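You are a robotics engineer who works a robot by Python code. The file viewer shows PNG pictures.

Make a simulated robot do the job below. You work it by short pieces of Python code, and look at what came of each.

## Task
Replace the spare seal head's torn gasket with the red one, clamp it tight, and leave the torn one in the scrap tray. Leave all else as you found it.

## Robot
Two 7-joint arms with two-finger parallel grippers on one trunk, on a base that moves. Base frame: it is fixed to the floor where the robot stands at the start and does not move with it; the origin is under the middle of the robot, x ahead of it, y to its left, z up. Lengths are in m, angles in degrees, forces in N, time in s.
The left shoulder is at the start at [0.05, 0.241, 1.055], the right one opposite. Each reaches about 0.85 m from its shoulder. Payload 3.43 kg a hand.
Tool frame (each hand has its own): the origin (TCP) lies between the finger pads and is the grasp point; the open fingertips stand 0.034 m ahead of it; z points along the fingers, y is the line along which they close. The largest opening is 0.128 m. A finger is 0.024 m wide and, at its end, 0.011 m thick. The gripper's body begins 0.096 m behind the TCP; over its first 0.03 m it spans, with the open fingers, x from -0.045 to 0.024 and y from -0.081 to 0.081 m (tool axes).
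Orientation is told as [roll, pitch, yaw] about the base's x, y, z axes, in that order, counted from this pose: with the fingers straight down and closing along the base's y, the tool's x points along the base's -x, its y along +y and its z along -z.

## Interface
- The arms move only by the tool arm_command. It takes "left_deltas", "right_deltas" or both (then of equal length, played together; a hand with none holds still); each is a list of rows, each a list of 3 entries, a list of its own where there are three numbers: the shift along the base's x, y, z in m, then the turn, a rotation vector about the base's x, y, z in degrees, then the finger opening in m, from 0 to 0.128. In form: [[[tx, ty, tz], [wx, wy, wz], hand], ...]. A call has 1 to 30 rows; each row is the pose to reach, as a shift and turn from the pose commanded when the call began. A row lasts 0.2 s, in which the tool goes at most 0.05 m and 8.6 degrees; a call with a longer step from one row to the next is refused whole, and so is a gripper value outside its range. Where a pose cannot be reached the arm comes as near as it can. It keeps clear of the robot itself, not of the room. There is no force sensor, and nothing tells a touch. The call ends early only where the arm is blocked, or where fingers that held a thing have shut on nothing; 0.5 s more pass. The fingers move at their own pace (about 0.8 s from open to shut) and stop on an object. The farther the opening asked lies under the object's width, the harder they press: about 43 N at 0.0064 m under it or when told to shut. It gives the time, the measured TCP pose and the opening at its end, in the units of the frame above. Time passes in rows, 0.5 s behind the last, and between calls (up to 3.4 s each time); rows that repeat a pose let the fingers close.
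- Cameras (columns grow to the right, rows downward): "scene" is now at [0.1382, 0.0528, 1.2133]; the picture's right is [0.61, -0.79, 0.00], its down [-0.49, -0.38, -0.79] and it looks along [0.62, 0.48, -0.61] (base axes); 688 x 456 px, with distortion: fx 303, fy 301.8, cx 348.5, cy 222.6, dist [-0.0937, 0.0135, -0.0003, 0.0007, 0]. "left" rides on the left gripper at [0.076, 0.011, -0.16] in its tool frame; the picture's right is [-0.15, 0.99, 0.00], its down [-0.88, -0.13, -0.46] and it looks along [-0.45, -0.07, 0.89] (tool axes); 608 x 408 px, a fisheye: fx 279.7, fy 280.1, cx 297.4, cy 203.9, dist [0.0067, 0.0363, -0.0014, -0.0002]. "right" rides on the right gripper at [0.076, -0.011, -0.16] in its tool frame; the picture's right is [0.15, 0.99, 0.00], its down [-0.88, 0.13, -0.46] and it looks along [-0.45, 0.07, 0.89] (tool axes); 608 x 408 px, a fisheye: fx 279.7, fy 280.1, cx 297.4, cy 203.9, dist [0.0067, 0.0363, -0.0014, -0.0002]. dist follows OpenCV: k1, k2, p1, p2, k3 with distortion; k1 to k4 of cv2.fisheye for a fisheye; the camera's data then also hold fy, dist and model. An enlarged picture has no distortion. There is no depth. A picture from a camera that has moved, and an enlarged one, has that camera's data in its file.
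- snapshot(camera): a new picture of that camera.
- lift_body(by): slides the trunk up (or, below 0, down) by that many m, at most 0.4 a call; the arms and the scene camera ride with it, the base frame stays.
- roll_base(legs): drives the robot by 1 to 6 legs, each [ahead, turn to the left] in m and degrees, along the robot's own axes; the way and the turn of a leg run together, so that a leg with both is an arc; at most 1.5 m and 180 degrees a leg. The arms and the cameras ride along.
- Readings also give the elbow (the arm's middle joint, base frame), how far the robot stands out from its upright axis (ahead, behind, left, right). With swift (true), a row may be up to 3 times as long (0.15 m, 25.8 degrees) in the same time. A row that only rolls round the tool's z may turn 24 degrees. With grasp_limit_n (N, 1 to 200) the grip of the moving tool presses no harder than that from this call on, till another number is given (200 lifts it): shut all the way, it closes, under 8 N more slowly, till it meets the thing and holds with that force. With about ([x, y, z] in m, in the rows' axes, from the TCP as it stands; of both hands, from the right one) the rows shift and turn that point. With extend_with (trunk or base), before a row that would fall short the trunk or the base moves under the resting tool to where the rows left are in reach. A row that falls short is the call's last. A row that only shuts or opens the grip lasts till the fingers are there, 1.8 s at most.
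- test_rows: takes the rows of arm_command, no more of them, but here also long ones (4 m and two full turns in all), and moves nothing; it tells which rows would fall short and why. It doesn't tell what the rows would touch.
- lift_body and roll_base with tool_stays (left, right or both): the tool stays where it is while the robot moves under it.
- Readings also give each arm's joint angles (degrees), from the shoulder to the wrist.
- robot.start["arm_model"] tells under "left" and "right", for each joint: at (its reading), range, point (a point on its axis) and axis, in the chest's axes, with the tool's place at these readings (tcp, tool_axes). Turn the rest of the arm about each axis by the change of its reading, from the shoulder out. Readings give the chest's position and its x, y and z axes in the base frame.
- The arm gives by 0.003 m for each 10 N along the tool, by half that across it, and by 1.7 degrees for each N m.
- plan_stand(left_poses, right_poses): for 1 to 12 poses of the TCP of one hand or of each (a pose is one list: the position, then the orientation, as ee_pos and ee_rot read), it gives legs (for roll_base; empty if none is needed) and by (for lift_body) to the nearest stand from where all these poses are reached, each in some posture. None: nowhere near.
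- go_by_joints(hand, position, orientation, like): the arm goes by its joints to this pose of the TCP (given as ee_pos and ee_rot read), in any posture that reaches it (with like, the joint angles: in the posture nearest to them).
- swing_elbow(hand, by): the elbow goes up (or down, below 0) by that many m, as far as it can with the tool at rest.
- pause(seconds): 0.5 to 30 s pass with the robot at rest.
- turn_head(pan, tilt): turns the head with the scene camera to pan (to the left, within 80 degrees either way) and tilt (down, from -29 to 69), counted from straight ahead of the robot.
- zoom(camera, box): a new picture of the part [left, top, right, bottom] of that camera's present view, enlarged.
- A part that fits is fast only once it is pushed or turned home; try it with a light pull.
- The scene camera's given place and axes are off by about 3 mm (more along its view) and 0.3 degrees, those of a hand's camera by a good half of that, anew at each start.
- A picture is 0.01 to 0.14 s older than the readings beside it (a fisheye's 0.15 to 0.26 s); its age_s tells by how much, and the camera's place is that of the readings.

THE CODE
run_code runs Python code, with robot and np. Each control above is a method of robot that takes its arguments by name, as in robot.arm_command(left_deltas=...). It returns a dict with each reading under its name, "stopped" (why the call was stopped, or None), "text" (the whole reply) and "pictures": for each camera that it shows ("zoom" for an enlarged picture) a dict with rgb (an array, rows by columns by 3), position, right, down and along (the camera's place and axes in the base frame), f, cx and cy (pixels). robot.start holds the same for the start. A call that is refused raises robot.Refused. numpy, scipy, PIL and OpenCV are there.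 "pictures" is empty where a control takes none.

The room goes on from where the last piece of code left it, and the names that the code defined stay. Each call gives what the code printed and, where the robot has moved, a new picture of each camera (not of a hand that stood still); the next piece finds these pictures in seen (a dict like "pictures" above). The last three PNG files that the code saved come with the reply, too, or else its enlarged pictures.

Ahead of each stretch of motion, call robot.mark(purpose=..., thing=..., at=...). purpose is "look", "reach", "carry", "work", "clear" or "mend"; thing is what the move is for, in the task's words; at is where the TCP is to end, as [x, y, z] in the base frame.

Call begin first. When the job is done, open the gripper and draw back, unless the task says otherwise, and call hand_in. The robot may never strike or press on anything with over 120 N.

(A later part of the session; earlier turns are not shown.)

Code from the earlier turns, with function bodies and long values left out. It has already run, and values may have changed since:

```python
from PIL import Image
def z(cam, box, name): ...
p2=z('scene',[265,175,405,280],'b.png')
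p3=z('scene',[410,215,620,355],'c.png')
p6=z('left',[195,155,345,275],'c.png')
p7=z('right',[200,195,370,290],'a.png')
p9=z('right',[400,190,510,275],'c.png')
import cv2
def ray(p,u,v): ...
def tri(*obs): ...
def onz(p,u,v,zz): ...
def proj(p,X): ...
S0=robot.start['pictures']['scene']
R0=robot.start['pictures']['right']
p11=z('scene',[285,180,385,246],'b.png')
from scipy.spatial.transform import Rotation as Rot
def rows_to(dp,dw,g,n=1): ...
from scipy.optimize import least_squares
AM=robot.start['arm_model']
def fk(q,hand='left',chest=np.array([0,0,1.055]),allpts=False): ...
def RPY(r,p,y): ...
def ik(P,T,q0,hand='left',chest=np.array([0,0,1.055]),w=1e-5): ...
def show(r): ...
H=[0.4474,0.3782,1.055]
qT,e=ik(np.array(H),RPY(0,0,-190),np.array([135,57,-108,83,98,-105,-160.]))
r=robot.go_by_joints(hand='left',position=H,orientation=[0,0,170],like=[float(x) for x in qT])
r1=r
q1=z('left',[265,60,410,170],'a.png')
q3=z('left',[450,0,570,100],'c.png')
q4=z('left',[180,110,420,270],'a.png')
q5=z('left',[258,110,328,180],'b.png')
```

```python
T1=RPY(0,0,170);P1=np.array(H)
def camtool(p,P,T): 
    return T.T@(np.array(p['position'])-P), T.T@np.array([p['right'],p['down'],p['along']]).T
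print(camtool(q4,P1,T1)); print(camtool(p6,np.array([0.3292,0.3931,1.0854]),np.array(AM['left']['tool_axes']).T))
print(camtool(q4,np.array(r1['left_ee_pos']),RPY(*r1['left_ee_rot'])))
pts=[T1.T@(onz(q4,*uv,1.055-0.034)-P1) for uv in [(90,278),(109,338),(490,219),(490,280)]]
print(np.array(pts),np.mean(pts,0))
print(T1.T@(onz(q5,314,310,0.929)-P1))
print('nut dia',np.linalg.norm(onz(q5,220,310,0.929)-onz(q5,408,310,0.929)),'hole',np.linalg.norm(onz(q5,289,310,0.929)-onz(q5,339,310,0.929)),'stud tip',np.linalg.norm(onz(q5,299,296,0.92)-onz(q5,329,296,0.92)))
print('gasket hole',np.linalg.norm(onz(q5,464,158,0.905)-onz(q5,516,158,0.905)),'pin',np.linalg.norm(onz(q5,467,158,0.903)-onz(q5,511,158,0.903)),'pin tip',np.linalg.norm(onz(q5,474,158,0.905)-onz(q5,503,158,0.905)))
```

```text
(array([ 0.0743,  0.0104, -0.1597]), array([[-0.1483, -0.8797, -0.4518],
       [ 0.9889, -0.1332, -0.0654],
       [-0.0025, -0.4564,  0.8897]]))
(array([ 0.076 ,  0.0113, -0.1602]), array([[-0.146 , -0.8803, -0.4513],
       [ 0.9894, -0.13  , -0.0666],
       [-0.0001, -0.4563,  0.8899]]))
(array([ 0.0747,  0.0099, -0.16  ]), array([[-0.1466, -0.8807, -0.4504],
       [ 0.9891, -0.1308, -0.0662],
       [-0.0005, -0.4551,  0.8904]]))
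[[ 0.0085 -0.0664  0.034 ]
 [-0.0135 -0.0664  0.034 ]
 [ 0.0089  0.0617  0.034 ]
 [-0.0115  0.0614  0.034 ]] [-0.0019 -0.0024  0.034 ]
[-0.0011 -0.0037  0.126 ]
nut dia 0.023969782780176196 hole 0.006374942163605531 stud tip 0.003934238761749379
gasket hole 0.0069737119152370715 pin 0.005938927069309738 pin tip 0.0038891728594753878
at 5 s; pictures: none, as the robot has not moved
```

```python
C=dict(P=np.array(H,float),yaw=-190.0,pitch=0.0,g=0.128)
LOG=[]
def send(path,test=False,**kw):
    """path: list of (P,yaw,pitch,g) absolute; sends them as deltas from the commanded pose"""
    rows=[]
    for P,yaw,pitch,g in path:
        if abs(pitch-C['pitch'])<1e-9: w=[0,0,float(yaw-C['yaw'])]
        else: w=[float(x) for x in Rot.from_matrix(RPY(0,pitch,yaw)@RPY(0,C['pitch'],C['yaw']).T).as_rotvec(degrees=True)]
        rows.append([[float(x) for x in np.array(P)-C['P']],w,float(g)])
    if test: return robot.test_rows(left_deltas=rows)['text']
    r=robot.arm_command(left_deltas=rows,**kw)
    P,yaw,pitch,g=path[-1];C.update(P=np.array(P,float),yaw=float(yaw),pitch=float(pitch),g=float(g))
    LOG.append((dict(C),{k:v for k,v in r.items() if k!='pictures'}))
    print('cmd',C['P'],C['yaw'],'| err mm',((np.array(r['left_ee_pos'])-C['P'])*1000).round(1),'rot',r['left_ee_rot'],'dyaw',round((r['left_ee_rot'][2]-C['yaw']+180)%360-180,2),'grip',r['left_grip_width'],'q',r['left_joint angles'],'t',r['clock'],'chest',r['chest position'][2],'stopped',r['stopped'])
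    if r['stopped']: print(r['text']); raise RuntimeError('stopped')
    return r
def ease(s): return s*s*(3-2*s)
def seg(a,P=None,yaw=None,pitch=None,g=None,n=None,v=0.03,w=5.5,lin=False):
    if isinstance(a,dict): a=(a['P'],a['yaw'],a['pitch'],a['g'])
    b=(np.array(a[0] if P is None else P,float),a[1] if yaw is None else yaw,a[2] if pitch is None else pitch,a[3] if g is None else g)
    if n is None: n=int(max(1,np.ceil(np.linalg.norm(b[0]-a[0])/v),np.ceil(np.hypot(b[1]-a[1],b[2]-a[2])/w)))
    out=[]
    for i in range(1,n+1):
        s=i/n if lin else ease(i/n)
        out.append(tuple(a[k]+(b[k]-a[k])*s for k in range(4)))
    return out
robot.mark(purpose='reach',thing='left clamp nut of the spare seal head',at=[0.4477,0.3795,0.951])
r=send(seg(C,P=[0.4477,0.3795,0.952],g=0.038,n=7))
v1=z('left',[250,120,350,220],'a.png')
v2=z('scene',[275,160,390,236],'b.png')
v3=z('left',[230,40,470,240],'c.png')
```

```text
cmd [0.4477 0.3795 0.952 ] -190.0 | err mm [ 0.8  0.6 -0.3] rot [0.0, -0.3, 170.0] dyaw 0.0 grip 0.0378 q [119.1, 64.0, -104.2, 94.7, 103.6, -101.4, -159.6] t 6.3 chest 1.0555 stopped None
at 6 s; pictures: scene, left, a.png, b.png, c.png
```

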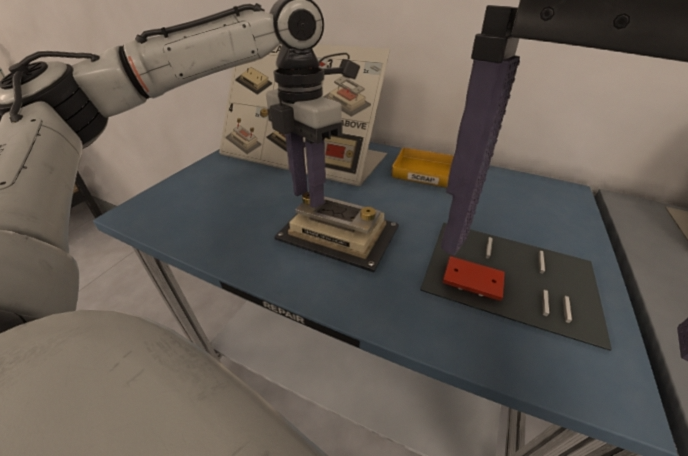

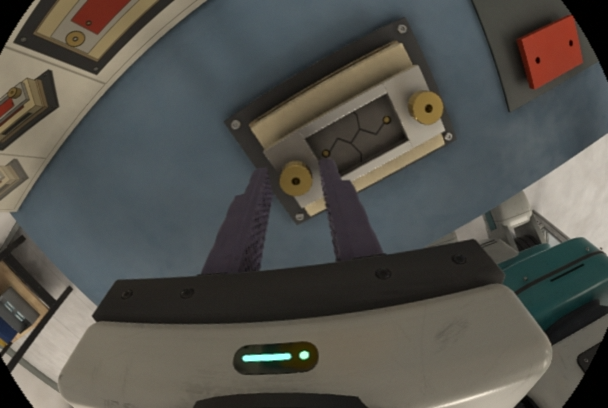

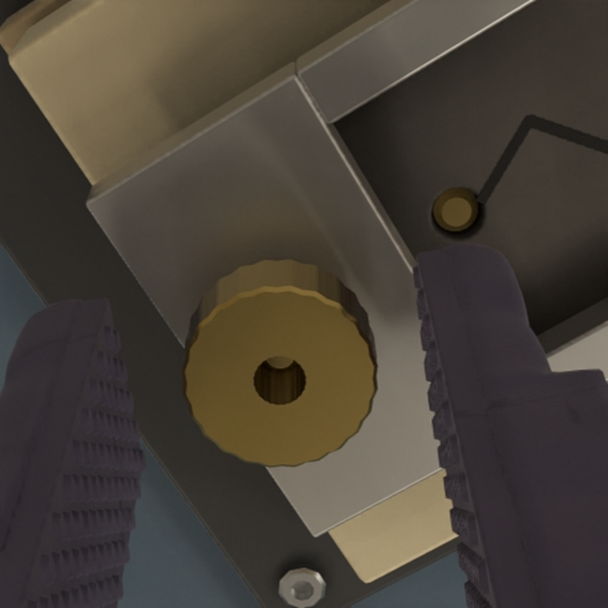

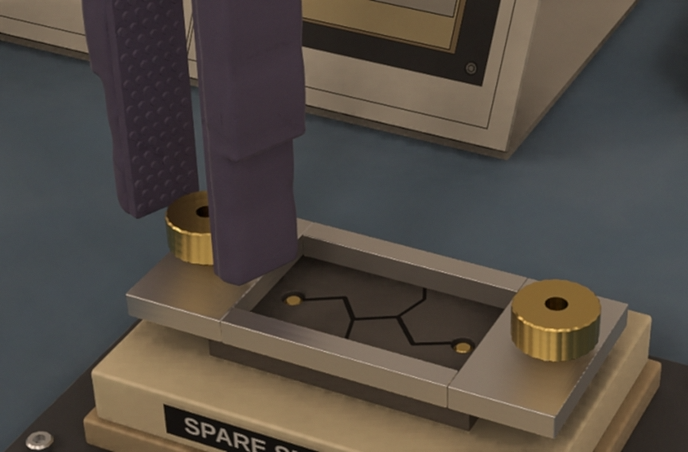

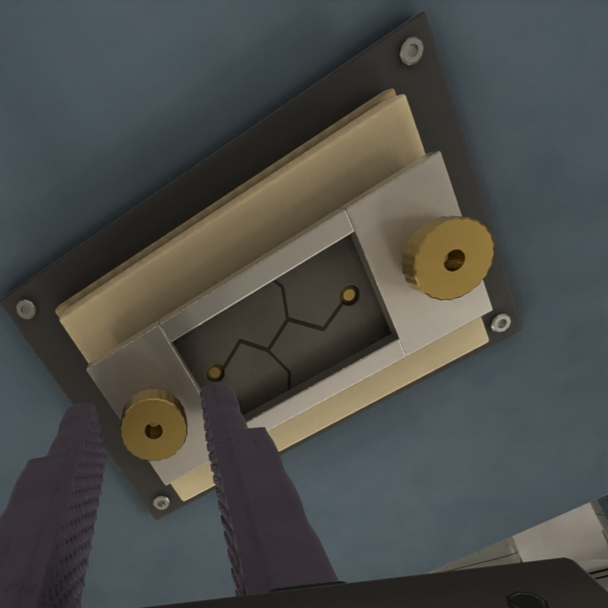

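```python
def nrm(p,u,v): return np.array([(u-p['cx'])/p['f'],(v-p['cy'])/p['f']]),p['f']
RC0=Rot.from_matrix(np.array([[-0.146,-0.8803,-0.4513],[0.9894,-0.13,-0.0666],[-0.0001,-0.4563,0.8899]])).as_matrix()
TC0=np.array([0.076,0.011,-0.16])
VIEWS={}  # name -> (P,T) prior of the tool
OBS=[]    # (view, point, xy, f)
def addview(n,P,T): VIEWS[n]=(np.array(P,float),T)
def addobs(n,p,**pts):
    for k,uv in pts.items(): OBS.append((n,k,*nrm(p,*uv)))
addview('L0',[0.3292,0.3931,1.0854],np.array(AM['left']['tool_axes']).T)
addview('L1',[0.4470,0.3780,1.055],RPY(0.05,-0.05,169.95)); addview('L2',[0.4479,0.3797,0.9519],RPY(0,-0.15,170))
addobs('L0',p6,nL=(425,343),nR=(141,437),pL=(355,332),pR=(221,378),cNL=(428,243),cFL=(481,372),cNR=(89,362),sNL=(444,116),sFL=(540,355))
addobs('L1',q1,nL=(118,451),nR=(481,230),pL=(197,382),pR=(366,278),cNL=(135,534),cFL=(34,375),cNR=(542,297),cFR=(463,100),sNL=(130,581),sNR=(579,323))
addobs('L1',q4,sFL=(182,112)); addobs('L1',q5,nL=(314,310),pL=(489,158),cNL=(351,494),cFL=(127,146))
addobs('L2',v1,nL=(280,380),pL=(456,211),cFL=(87,205),cNL=(316,536),sNL=(302,588))
addobs('L2',v3,nL=(153,431),nR=(455,260),pL=(215,373),pR=(349,295),cFR=(441,153),cNR=(493,310),sFL=(26,309),sFR=(412,51),sNR=(501,323),sNL=(161,503))
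addobs('S',p2,nL=(234,88),nR=(486,154),pL=(296,150),pR=(419,185),sNL=(113,251),sFR=(593,208),sNR=(499,377),cNL=(177,148),cNR=(487,237))
addobs('S',p11,nL=(167,103),nR=(571,210),pL=(267,205),pR=(464,260),cNL=(75,200),cNR=(571,340),cFR=(654,210))
addobs('R',p9,nL=(428,387),pL=(320,354),sNL=(443,191),sFR=(6,423),cNL=(451,304),cFL=(414,415))
FIX={'S':S0,'R':R0}
TOOLOBS=[(np.array(X),*nrm(q4,*uv)) for X,uv in [((0.0105,-0.064,0.034),(90,278)),((-0.0105,-0.064,0.034),(109,338)),((0.0105,0.064,0.034),(490,219)),((-0.0105,0.064,0.034),(490,280))]]
PTS={}
def bundle(verbose=True,sp=0.0005,sr=0.12):
    global RC,TC,POSE,CAMF
    vn=list(VIEWS);fn=list(FIX);pn=sorted({o[1] for o in OBS})
    def camof(n,x):
        if n in FIX:
            j=6+6*len(vn)+6*fn.index(n);p=FIX[n]
            return np.array(p['position'])+x[j:j+3],Rot.from_rotvec(x[j+3:j+6]).as_matrix()@np.array([p['right'],p['down'],p['along']]).T
        j=6+6*vn.index(n);P,T=VIEWS[n];T=Rot.from_rotvec(x[j+3:j+6]).as_matrix()@T
        return P+x[j:j+3]+T@(TC0+x[:3]),T@Rot.from_rotvec(x[3:6]).as_matrix()@RC0
    k0=6+6*len(vn)+6*len(fn)
    x0=np.r_[np.zeros(k0),np.concatenate([PTS.get(k,[0.46,0.32,0.9]) for k in pn])]
    sig=np.r_[[0.0015]*3,[np.radians(.2)]*3,([sp]*3+[np.radians(sr)]*3)*len(vn),([0.003]*3+[np.radians(.3)]*3)*len(fn)]
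    def f(x):
        cams={n:camof(n,x) for n in vn+fn};res=[x[:k0]/sig]
        for n,k,xy,ff in OBS:
            j=k0+3*pn.index(k);o,R=cams[n];d=R.T@(x[j:j+3]-o);res.append((d[:2]/d[2]-xy)*ff/1.0)
        R=Rot.from_rotvec(x[3:6]).as_matrix()@RC0
        for X,xy,ff in TOOLOBS:
            d=R.T@(X-TC0-x[:3]);res.append((d[:2]/d[2]-xy)*d[2]/0.0008)
        return np.concatenate(res)
    s=least_squares(f,x0,x_scale=0.001,loss='soft_l1');x=s.x
    sd=np.sqrt(np.diag(np.linalg.pinv(s.jac.T@s.jac)))
    RC=Rot.from_rotvec(x[3:6]).as_matrix()@RC0;TC=TC0+x[:3]
    POSE={n:(VIEWS[n][0]+x[6+6*i:9+6*i],Rot.from_rotvec(x[9+6*i:12+6*i]).as_matrix()@VIEWS[n][1]) for i,n in enumerate(vn)}
    CAMF={n:camof(n,x) for n in vn+fn}
    for i,k in enumerate(pn): PTS[k]=x[k0+3*i:k0+3*i+3]
    if verbose:
        print('mount',(x[:3]*1000).round(2),np.degrees(x[3:6]).round(2),'sd',(sd[:3]*1000).round(2),'rms',np.sqrt(np.mean(s.fun**2)).round(2))
        for i,n in enumerate(vn+fn): print(n,(x[6+6*i:9+6*i]*1000).round(2),np.degrees(x[9+6*i:12+6*i]).round(2))
        for i,k in enumerate(pn): print(k,PTS[k],(sd[k0+3*i:k0+3*i+3]*1000).round(1))
        rr=s.fun[k0:k0+2*len(OBS)].reshape(-1,2)
        print('outliers',[(o[0],o[1],e.round(1)) for o,e in zip(OBS,rr) if np.abs(e).max()>2.5])
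def intool(p,u,v,zt):
    xy,_=nrm(p,u,v);d=RC@np.r_[xy,1];return TC+d*(zt-TC[2])/d[2]
bundle()
P,T=POSE['L2'];print('nut in tool',T.T@(PTS['nL']-P))
```

```text
mount [ 0.71  1.6  -0.89] [-0.1   0.1   0.01] sd [0.81 0.72 1.02] rms 0.68
L0 [-0.29 -0.04 -0.19] [-0.    0.08 -0.01]
L1 [-0.14 -0.04 -0.26] [-0.03  0.01 -0.01]
L2 [0.71 0.02 2.22] [0.04 0.02 0.05]
S [-1.26  0.16 -0.78] [-0.18  0.04 -0.09]
R [ 0.39  2.12 -3.47] [-0.06 -0.    0.03]
cFL [0.4726 0.3972 0.9101] [0.6 0.5 1.8]
cFR [0.5028 0.2657 0.9099] [0.8 0.7 1.7]
cNL [0.4171 0.3843 0.9094] [0.5 0.4 1.8]
cNR [0.4475 0.253  0.9097] [0.7 0.7 1.7]
nL [0.4476 0.3794 0.9249] [0.5 0.4 1.7]
nR [0.4727 0.2708 0.9249] [0.7 0.6 1.6]
pL [0.4539 0.3524 0.901 ] [0.6 0.4 1.8]
pR [0.4665 0.2979 0.901 ] [0.7 0.6 1.8]
sFL [0.4954 0.4211 0.868 ] [0.7 0.6 2.2]
sFR [0.5339 0.2544 0.8682] [1.  0.8 2. ]
sNL [0.3867 0.396  0.8679] [0.6 0.4 2. ]
sNR [0.4255 0.2294 0.868 ] [0.8 0.8 1.9]
outliers []
nut in tool [-0.0008  0.0005  0.0292]
at 6 s; pictures: none, as the robot has not moved
```

```python
v1b=z('left',[250,120,350,220],'a.png')
v2b=z('scene',[275,160,390,236],'b.png')
v3b=z('left',[230,40,470,240],'c.png')
def track(pa,pb,uv,win=31):
    a=cv2.cvtColor(pa['rgb'],cv2.COLOR_RGB2GRAY);b=cv2.cvtColor(pb['rgb'],cv2.COLOR_RGB2GRAY)
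    n,st,_=cv2.calcOpticalFlowPyrLK(a,b,np.array(uv,np.float32).reshape(-1,1,2),None,winSize=(win,win),maxLevel=3)
    return n.reshape(-1,2)
uv=np.array([(280,380),(456,211),(87,205),(302,588),(420,255)])
print(track(v1,v1b,uv)-uv, v1['position'],v1b['position'])
uv=np.array([(130,214),(222,280),(555,303)])
print(track(v2,v2b,uv)-uv)
```

```text
[[-0.0257  0.0506]
 [ 0.0138  0.0074]
 [-0.0822 -0.0244]
 [-0.0604 -0.0176]
 [ 0.0381 -0.017 ]] [0.521  0.3554 1.1117] [0.521  0.3554 1.1117]
[[ 0.028  -0.0052]
 [ 0.0009  0.0027]
 [ 0.0103  0.0019]]
at 6 s; pictures: a.png, b.png, c.png
```

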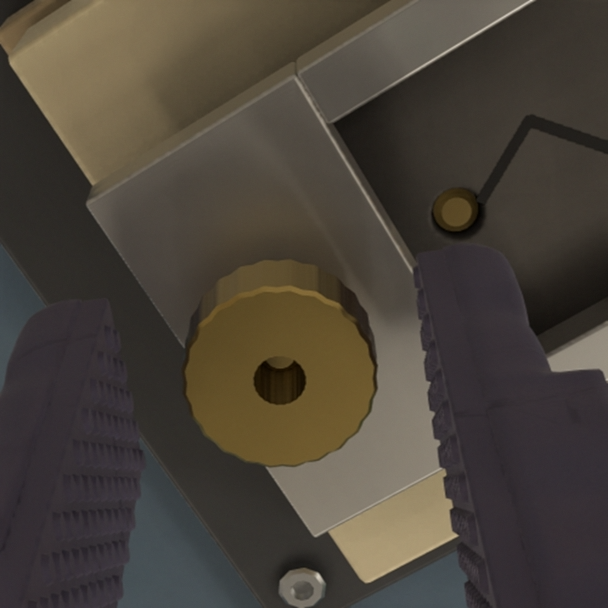

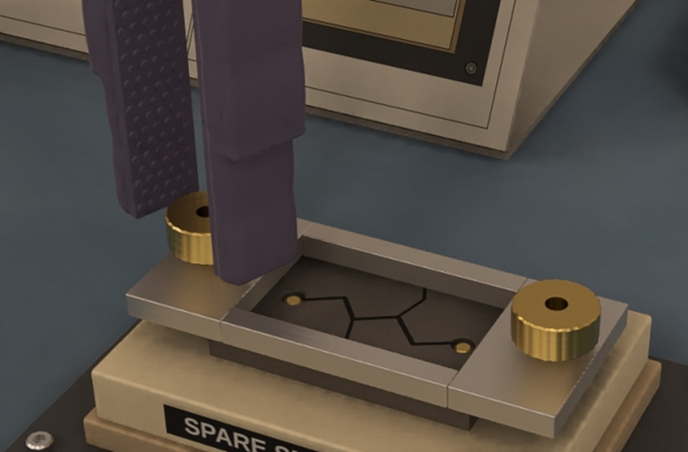

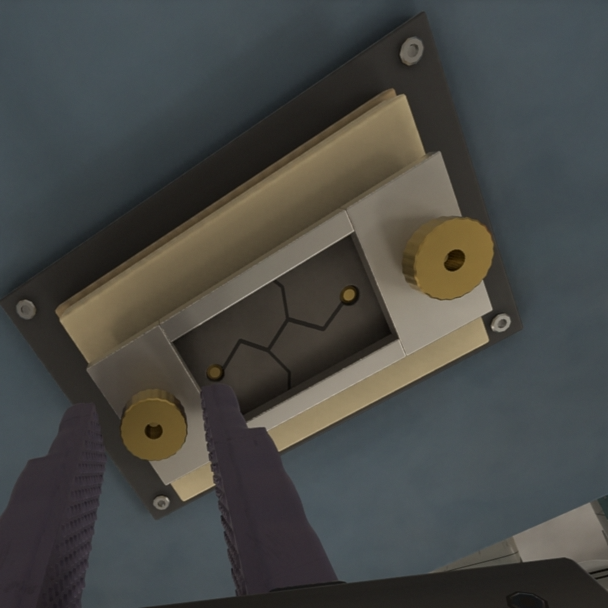

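```python
robot.mark(purpose='reach',thing='left clamp nut of the spare seal head',at=[0.4476,0.3794,0.9505])
r=send(seg(C,P=[0.4476,0.3794,0.9505],g=0.032,n=1)+[(np.array([0.4476,0.3794,0.9505]),-190,0,0.0)])
w1=z('left',[250,120,350,220],'a.png')
w2=z('scene',[275,160,390,236],'b.png')
w3=z('left',[230,40,470,240],'c.png')
```

```text
cmd [0.4476 0.3794 0.9505] -190.0 | err mm [ 1.4 -0.9 -0.7] rot [0.2, -0.1, 170.0] dyaw 0.0 grip 0.0238 q [118.8, 64.2, -104.1, 94.9, 103.5, -100.8, -159.6] t 7.2 chest 1.0555 stopped None
at 7 s; pictures: scene, left, a.png, b.png, c.png
```

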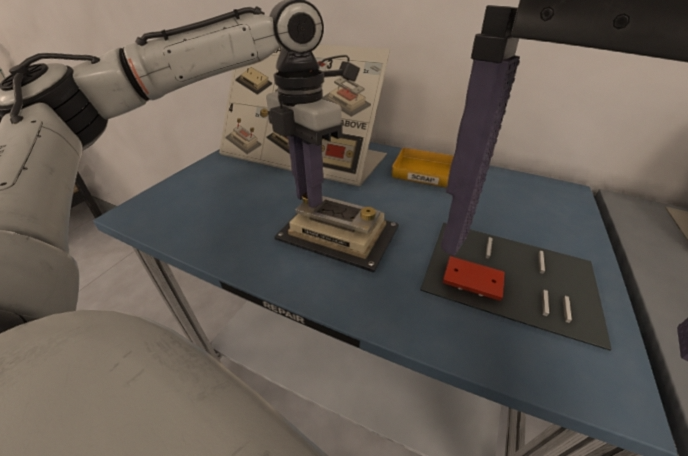

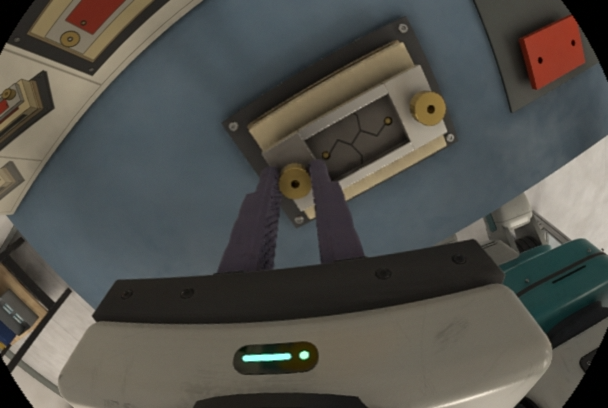

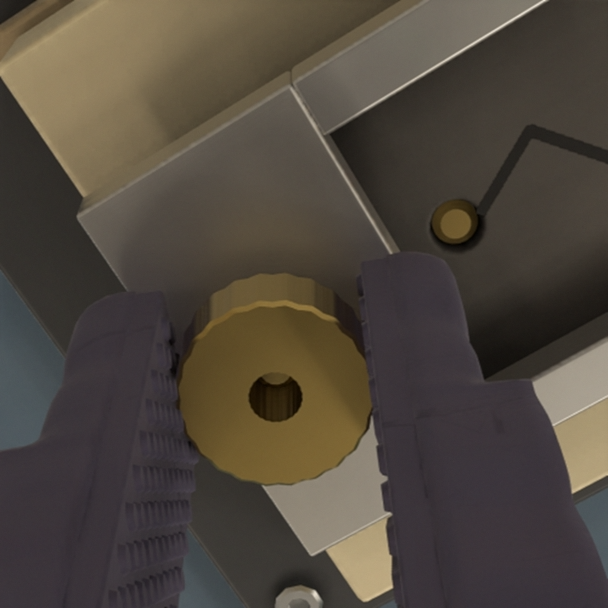

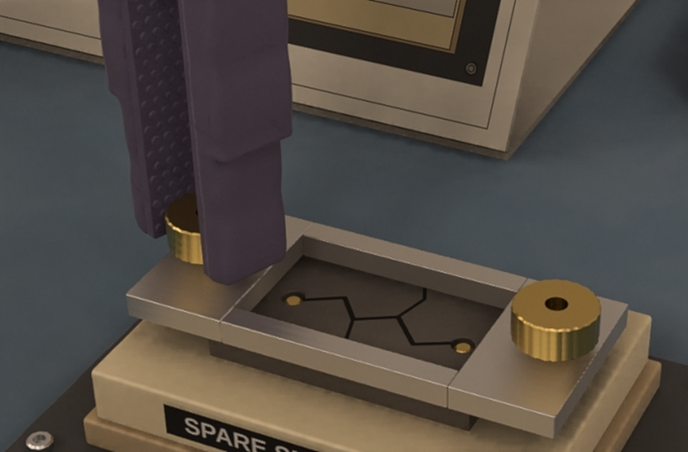

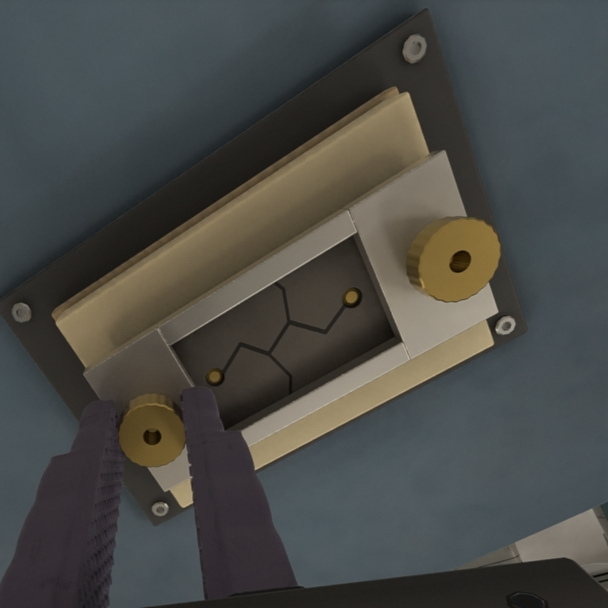

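```python
def carry(nnew,pa,pb,**pts):
    ks=list(pts);n=track(pa,pb,[pts[k] for k in ks]);print(dict(zip(ks,n.round(1).tolist())))
    addobs(nnew,pb,**dict(zip(ks,n)))
addview('L3',[0.4478,0.3792,0.9504],RPY(0.1,-0.05,170))
carry('L3',v1,w1,nL=(280,380),pL=(456,211),cFL=(87,205),cNL=(316,536))
carry('L3',v3,w3,nL=(153,431),nR=(455,260),pL=(215,373),pR=(349,295),cFR=(441,153),cNR=(493,310),sFL=(26,309),sFR=(412,51),sNR=(501,323),sNL=(161,503))
del VIEWS['L2'];OBS[:]=[o for o in OBS if o[0]!='L2']
bundle()
P,T=POSE['L3'];print('nut in tool',T.T@(PTS['nL']-P), w1['position'],CAMF['L3'][0])
```

```text
{'nL': [275.5, 396.20001220703125], 'pL': [455.5, 223.10000610351562], 'cFL': [77.30000305175781, 217.5], 'cNL': [312.79998779296875, 555.2000122070312]}
{'nL': [151.60000610351562, 436.70001220703125], 'nR': [460.6000061035156, 261.20001220703125], 'pL': [188.8000030517578, 383.6000061035156], 'pR': [351.5, 297.3999938964844], 'cFR': [445.79998779296875, 152.0], 'cNR': [498.1000061035156, 312.3999938964844], 'sFL': [21.600000381469727, 312.20001220703125], 'sFR': [414.79998779296875, 48.599998474121094], 'sNR': [505.6000061035156, 325.6000061035156], 'sNL': [159.89999389648438, 509.20001220703125]}
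mount [ 0.34  1.45 -0.48] [-0.12  0.05  0.02] sd [0.73 0.72 0.93] rms 2.15
L0 [-0.13 -0.11 -0.05] [-0.01  0.03 -0.02]
L1 [-0.2  -0.02  0.32] [-0.02  0.05  0.02]
L3 [ 0.36  0.03 -0.14] [ 0.02 -0.04  0.03]
S [-0.09  1.32 -0.72] [-0.06  0.05 -0.12]
R [ 0.99  3.47 -3.41] [ 0.05  0.04 -0.02]
cFL [0.4721 0.3971 0.9122] [0.5 0.5 1.4]
cFR [0.5022 0.2664 0.9118] [0.7 0.6 1.4]
cNL [0.417  0.3843 0.9117] [0.5 0.4 1.3]
cNR [0.4473 0.2537 0.9115] [0.6 0.6 1.4]
nL [0.4474 0.3794 0.927 ] [0.5 0.4 1.3]
nR [0.4723 0.2714 0.9267] [0.6 0.6 1.3]
pL [0.4536 0.3525 0.9032] [0.5 0.4 1.4]
pR [0.4661 0.2984 0.9031] [0.6 0.5 1.4]
sFL [0.4948 0.4209 0.8707] [0.6 0.6 1.7]
sFR [0.5331 0.2551 0.8702] [0.8 0.7 1.6]
sNL [0.3865 0.3959 0.8708] [0.5 0.5 1.5]
sNR [0.4252 0.2302 0.8702] [0.7 0.7 1.5]
outliers [('L3', 'pL', array([25.6, -7.4]))]
nut in tool [-0.0008 -0.0001  0.0233] [0.5213 0.3554 1.1102] [0.5212 0.354  1.1107]
at 7 s; pictures: none, as the robot has not moved
```

```python
OBS[:]=[o for o in OBS if not(o[0]=='L3' and o[1]=='pL' and o[3]==w3['f'])]
def spin(a,dyaw,dz=0.0,g=None,vmax=22.,dxy=(0,0),hold=1):
    if isinstance(a,dict): a=(a['P'],a['yaw'],a['pitch'],a['g'])
    n=max(0,int(np.ceil(abs(dyaw)/vmax-2.0)))
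    wts=np.array([.3,.7]+[1]*n+[.7,.3]+[0]*hold);s=np.cumsum(wts)/wts.sum()
    return [(a[0]+np.array([dxy[0],dxy[1],dz])*k,a[1]+dyaw*k,a[2],a[3] if g is None else g) for k in s]
def look(sc=[275,160,390,236]):
    return z('left',[250,120,350,220],'a.png'),z('scene',sc,'b.png'),z('left',[130,20,470,290],'c.png')
robot.mark(purpose='work',thing='unscrew the left clamp nut',at=[0.4474,0.3794,0.952])
r=send(spin(C,180,0.0008,dxy=(-0.0002,0)))
x1,x2,x3=look()
```

```text
cmd [0.4474 0.3794 0.9513] -10.0 | err mm [ 1.3 -0.9 -1. ] rot [0.1, -0.2, -9.9] dyaw 0.1 grip 0.0231 q [126.8, 63.3, -114.3, 95.4, 106.4, -97.3, 19.7] t 9.8 chest 1.0541 stopped None
at 10 s; pictures: scene, left, a.png, b.png, c.png
```

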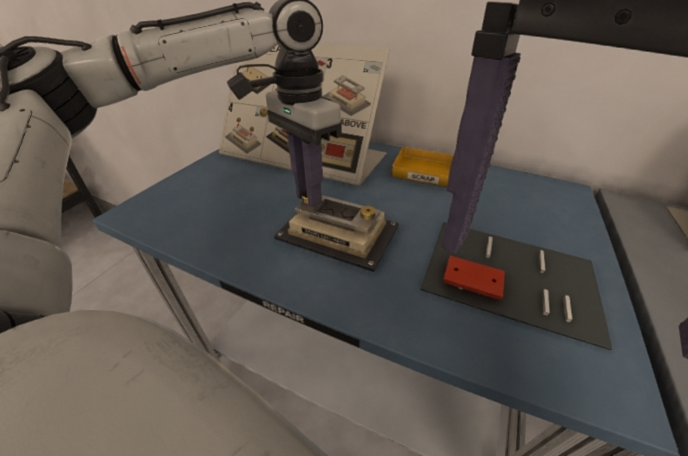

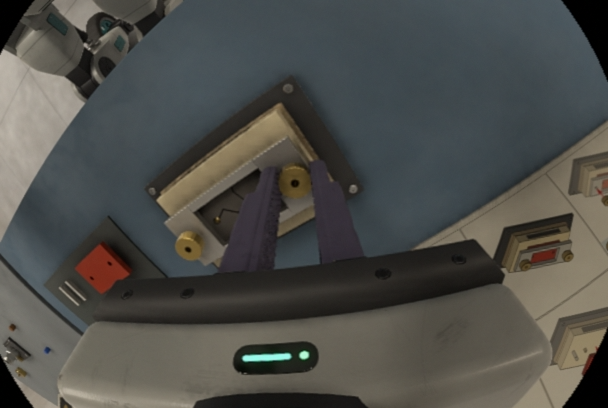

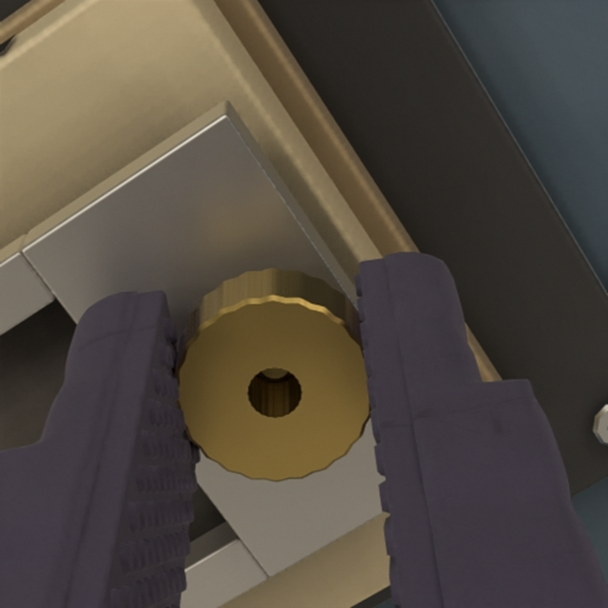

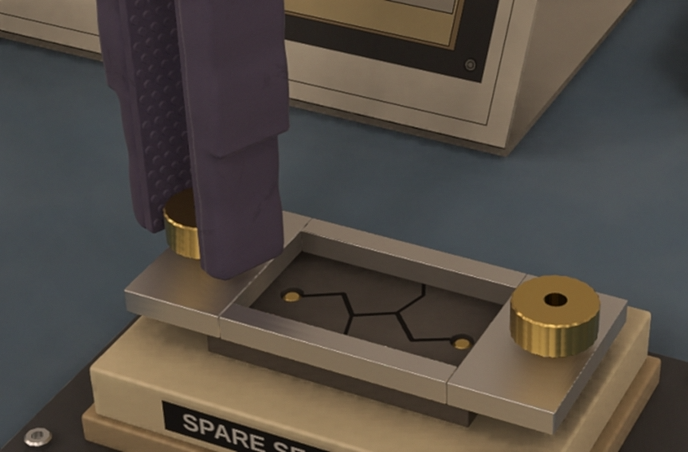

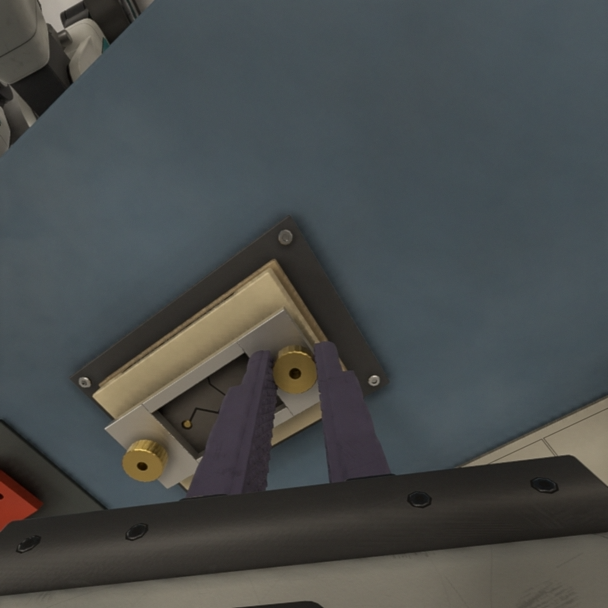

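```python
def crops(items,name,half=40,sc=6,gain=2.0):
    ims=[]
    for p,(u,v) in items:
        a=cv2.getRectSubPix(p['rgb'],(2*half,2*half),(float(u),float(v)))
        a=cv2.resize(a,None,fx=sc,fy=sc,interpolation=cv2.INTER_CUBIC)
        ims.append(np.clip(a.astype(float)*gain,0,255).astype(np.uint8))
    Image.fromarray(np.hstack(ims)).save(name)
crops([(w1,(275,397)),(x1,(274.5,392))],'a.png')
crops([(w1,(275,390)),(x1,(274.5,385))],'b.png',half=125,sc=2,gain=1.6)
crops([(w2,(190,245)),(x2,(188,241))],'c.png',half=60,sc=4,gain=1.5)
```

```text
at 10 s; pictures: a.png, b.png, c.png
```

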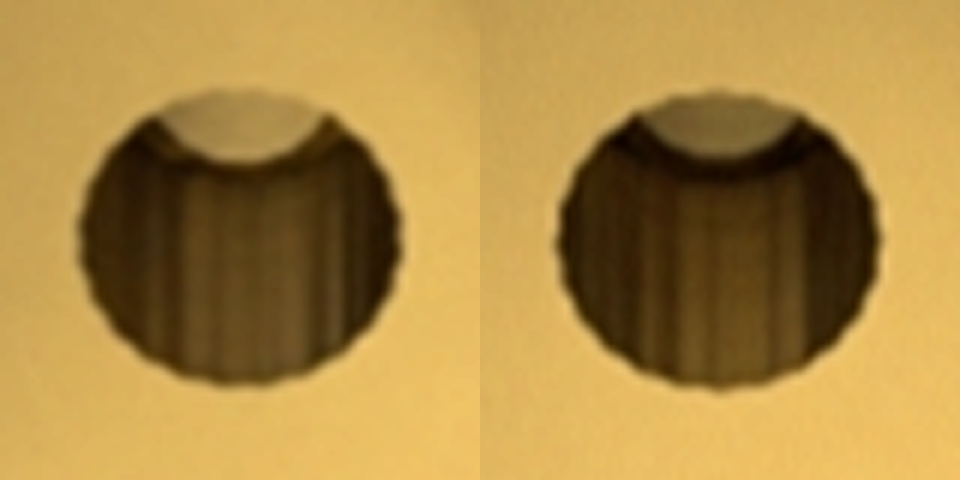

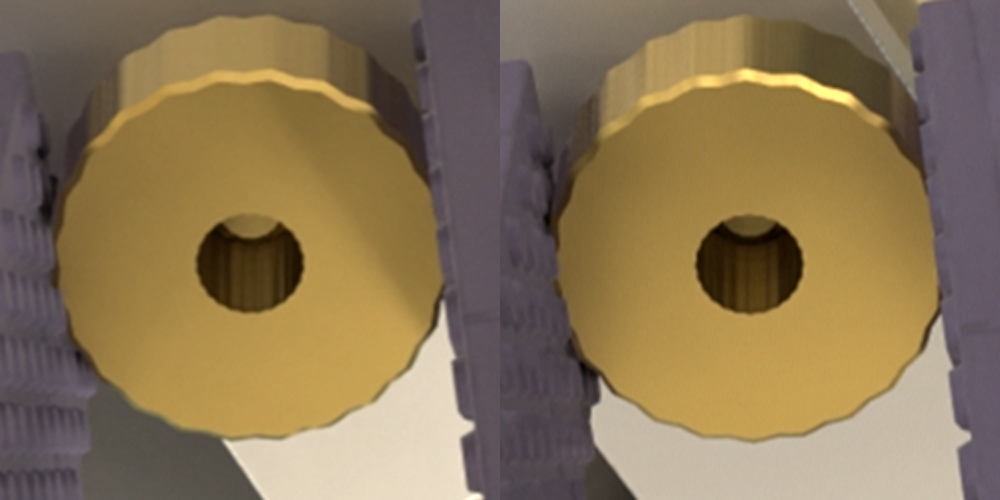

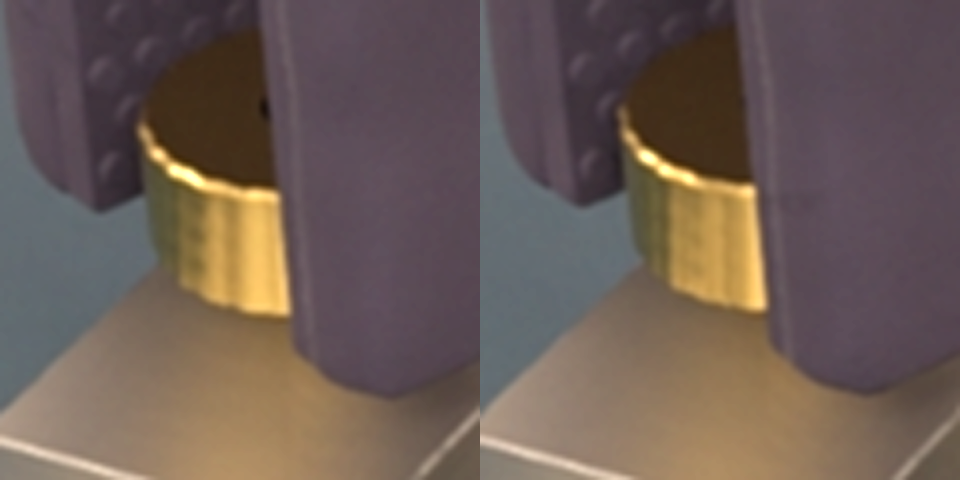

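```python
addview('L4',[0.4476,0.3792,0.9510],RPY(0.05,-0.1,-9.95))
addobs('L4',x1,cNL=(227,116))
addobs('L4',x3,nR=(142,466),pR=(187,424),cNR=(107,430),sNL=(285,237),sFL=(374,381),sNR=(84,382))
path=spin(C,145,0.0002)
path=[(P+np.array([0,0,0.0015*(i>=len(path)-3)]),y,p,g) for i,(P,y,p,g) in enumerate(path)]
r=send(path)
y1,y2,y3=look()
crops([(w1,(275,397)),(x1,(274.5,392)),(y1,(274.5,392))],'c.png',sc=4)
```

```text
cmd [0.4474 0.3794 0.953 ] 135.0 | err mm [ 0.4  0.  -3.1] rot [0.0, -0.1, 135.4] dyaw 0.4 grip 0.0231 q [132.8, 61.4, -122.9, 94.9, 109.6, -94.4, 163.8] t 11.9 chest 1.0547 stopped None
at 12 s; pictures: scene, left, a.png, b.png, c.png
```

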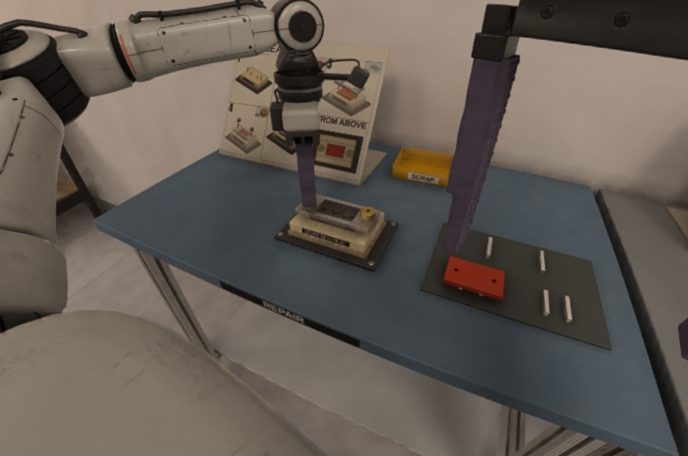

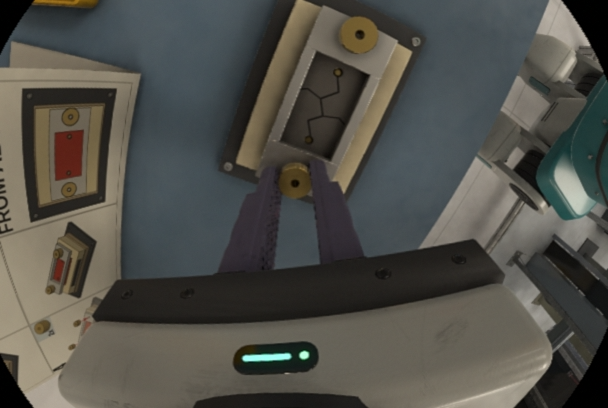

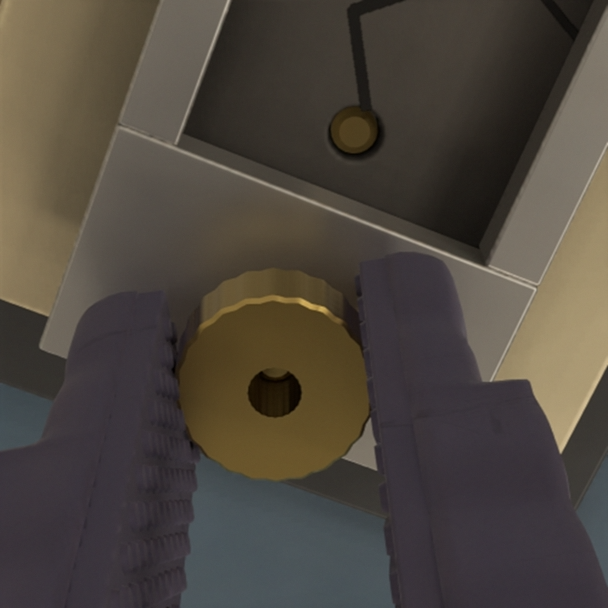

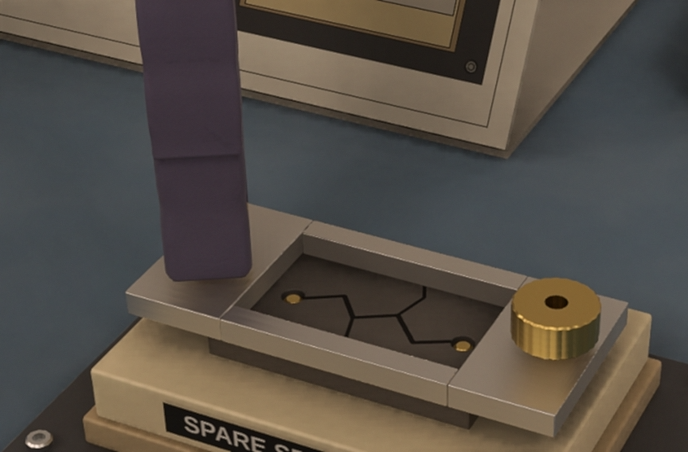

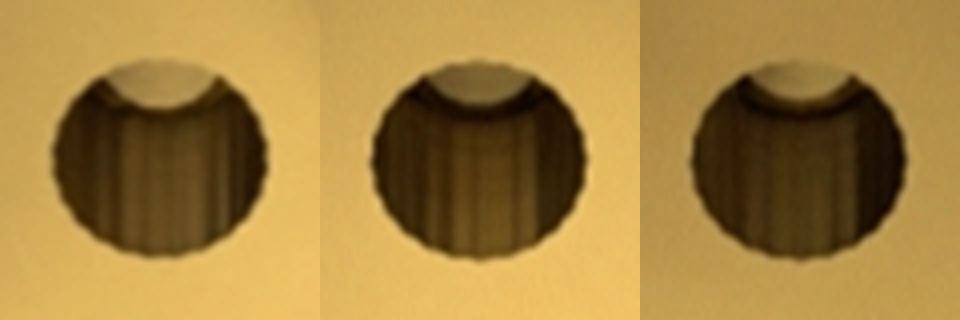

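```python
y3=z('left',[210,0,440,230],'c.png')
NL=np.array([0.4474,0.3794]);NR=np.array([0.4723,0.2714])
def here(g=None,dz=0): return (C['P']+np.array([0,0,dz]),C['yaw'],C['pitch'],C['g'] if g is None else g)
def rewind(yaw,zz,**kw):
    a=here(0.034);p=[a]+spin(a,yaw-C['yaw'],zz-C['P'][2],vmax=23.5,hold=0)
    p.append(p[-1][:3]+(0.0,));return send(p,**kw)
def unscrew(yaw,pull=0.002):
    d=yaw-C['yaw'];path=spin(C,d,0.001*d/360,vmax=23.5)
    path=[(P+np.array([0,0,pull*(i>=len(path)-3)]),y,p,g) for i,(P,y,p,g) in enumerate(path)]
    return send(path)
rewind(-194,0.951)
r=unscrew(137)
a1=z('left',[250,120,350,220],'a.png')
crops([(w1,(275,397)),(y1,(274.5,392)),(a1,(274.5,392))],'b.png',sc=4)
```

```text
cmd [0.4474 0.3794 0.951 ] -194.0 | err mm [ 0.8  0.3 -0.5] rot [-0.2, -0.2, 166.1] dyaw 0.1 grip 0.0231 q [118.5, 64.2, -103.5, 95.2, 103.2, -101.4, -163.1] t 16.8 chest 1.0551 stopped None
Traceback (most recent call last):
  File "code23", line 13, in <module>
    r=unscrew(137)
  File "code23", line 11, in unscrew
    return send(path)
  File "code15", line 12, in send
    r=robot.arm_command(left_deltas=rows,**kw)
Refused: row 16 steps farther than a row can; nothing moved
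at 17 s; pictures: scene, left, c.png
```

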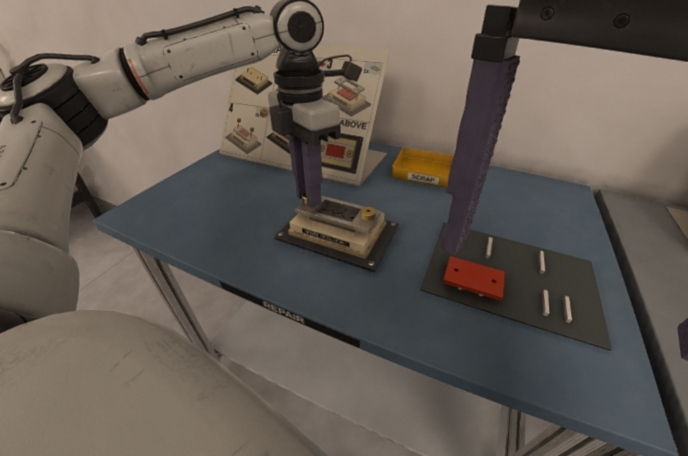

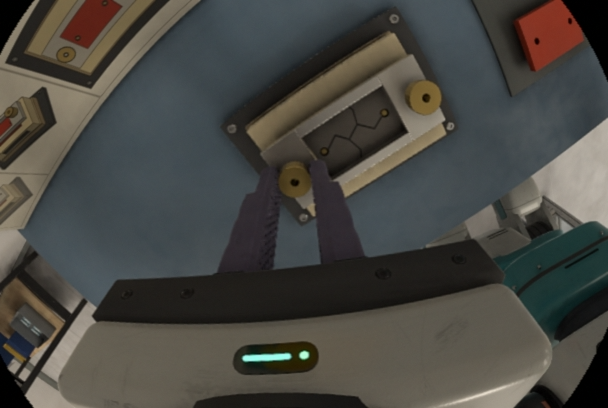

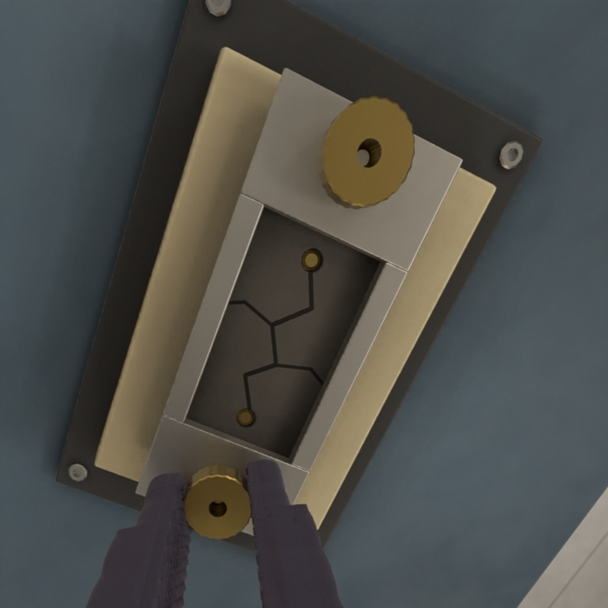

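```python
addview('L5',[0.4475,0.3794,0.9512],RPY(0,-0.05,135.1))
addobs('L5',y1,pL=(354,130),cFL=(40,347))
addobs('L5',y3,nR=(369,153),pR=(312,260),pL=(246,417),cFR=(285,68),cNR=(462,160),sNR=(512,155),sFL=(77,472))
def unscrew(yaw,pull=0.002):
    d=yaw-C['yaw'];path=spin(C,d,0.001*d/360,vmax=23.5);n=len(path)
    path=[(P+np.array([0,0,pull*np.clip((i-(n-6))/3,0,1)]),y,p,g) for i,(P,y,p,g) in enumerate(path)]
    return send(path)
a0=z('left',[250,120,350,220],'c.png')
r=unscrew(137)
a1=z('left',[250,120,350,220],'a.png')
crops([(w1,(275,397)),(y1,(274.5,392)),(a1,(274.5,392))],'b.png',sc=4)
```

```text
cmd [0.4474 0.3794 0.9539] 137.0 | err mm [ 0.3  0.4 -2. ] rot [-0.1, -0.3, 137.1] dyaw 0.1 grip 0.0231 q [134.0, 61.0, -124.2, 95.0, 110.0, -94.2, 165.6] t 20.6 chest 1.0544 stopped None
at 21 s; pictures: scene, left, c.png, a.png, b.png
```

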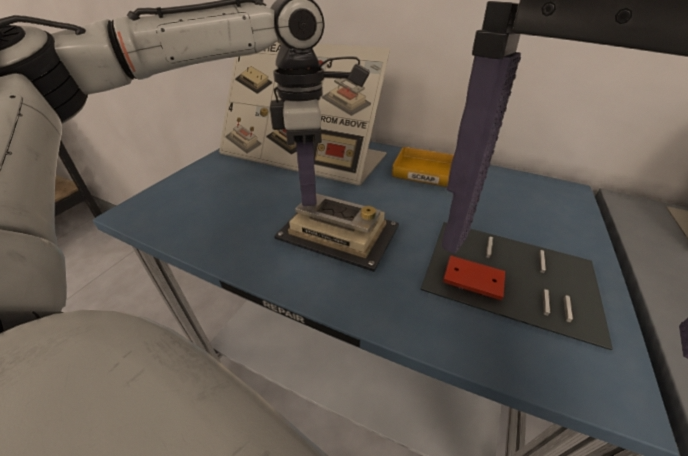

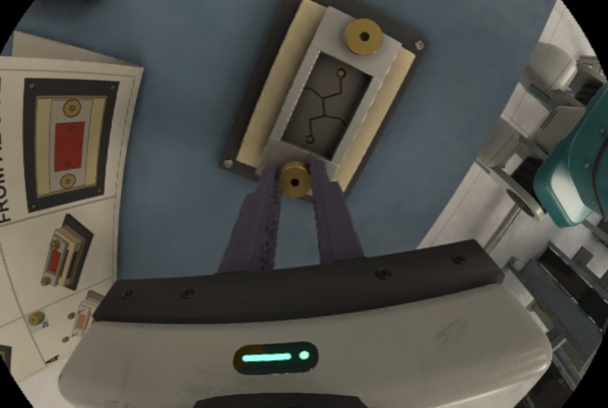

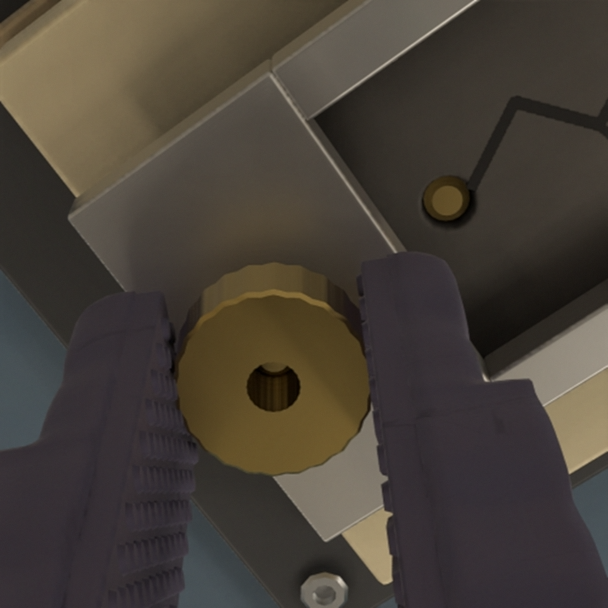

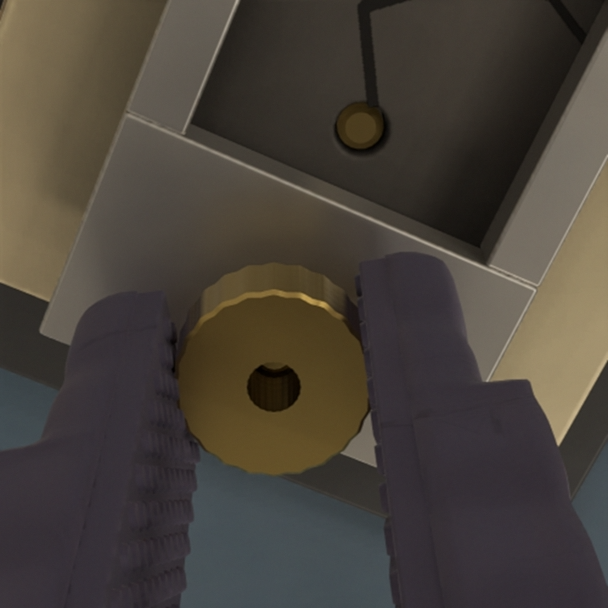

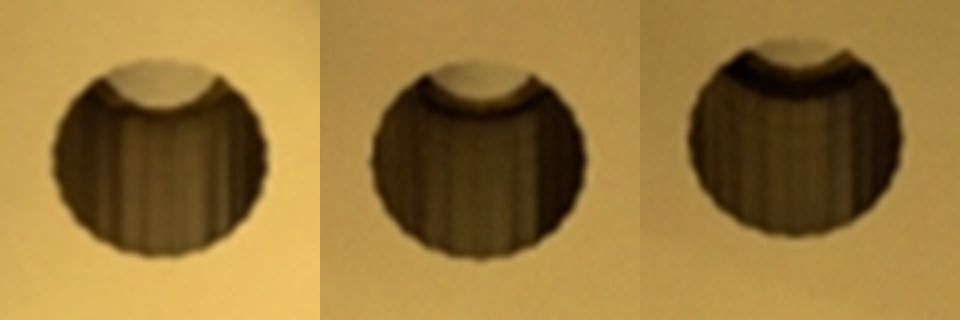

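```python
rewind(-194,0.9518)
r=unscrew(137)
a2=z('left',[250,120,350,220],'a.png')
crops([(y1,(274.5,392)),(a1,(274.5,392)),(a2,(274.5,392))],'b.png',sc=4)
```

```text
cmd [0.4474 0.3794 0.9518] -194.0 | err mm [-0.3  0.2 -0.4] rot [-0.1, 0.0, 165.9] dyaw -0.1 grip 0.0231 q [118.8, 64.5, -103.7, 95.4, 103.3, -101.3, -163.5] t 25.3 chest 1.0556 stopped None
cmd [0.4474 0.3794 0.9547] 137.0 | err mm [-0.4  1.1 -2.2] rot [0.0, -0.2, 137.1] dyaw 0.1 grip 0.0231 q [133.5, 61.2, -123.6, 94.9, 109.8, -94.4, 165.5] t 29.1 chest 1.0552 stopped None
at 29 s; pictures: scene, a.png, b.png
```

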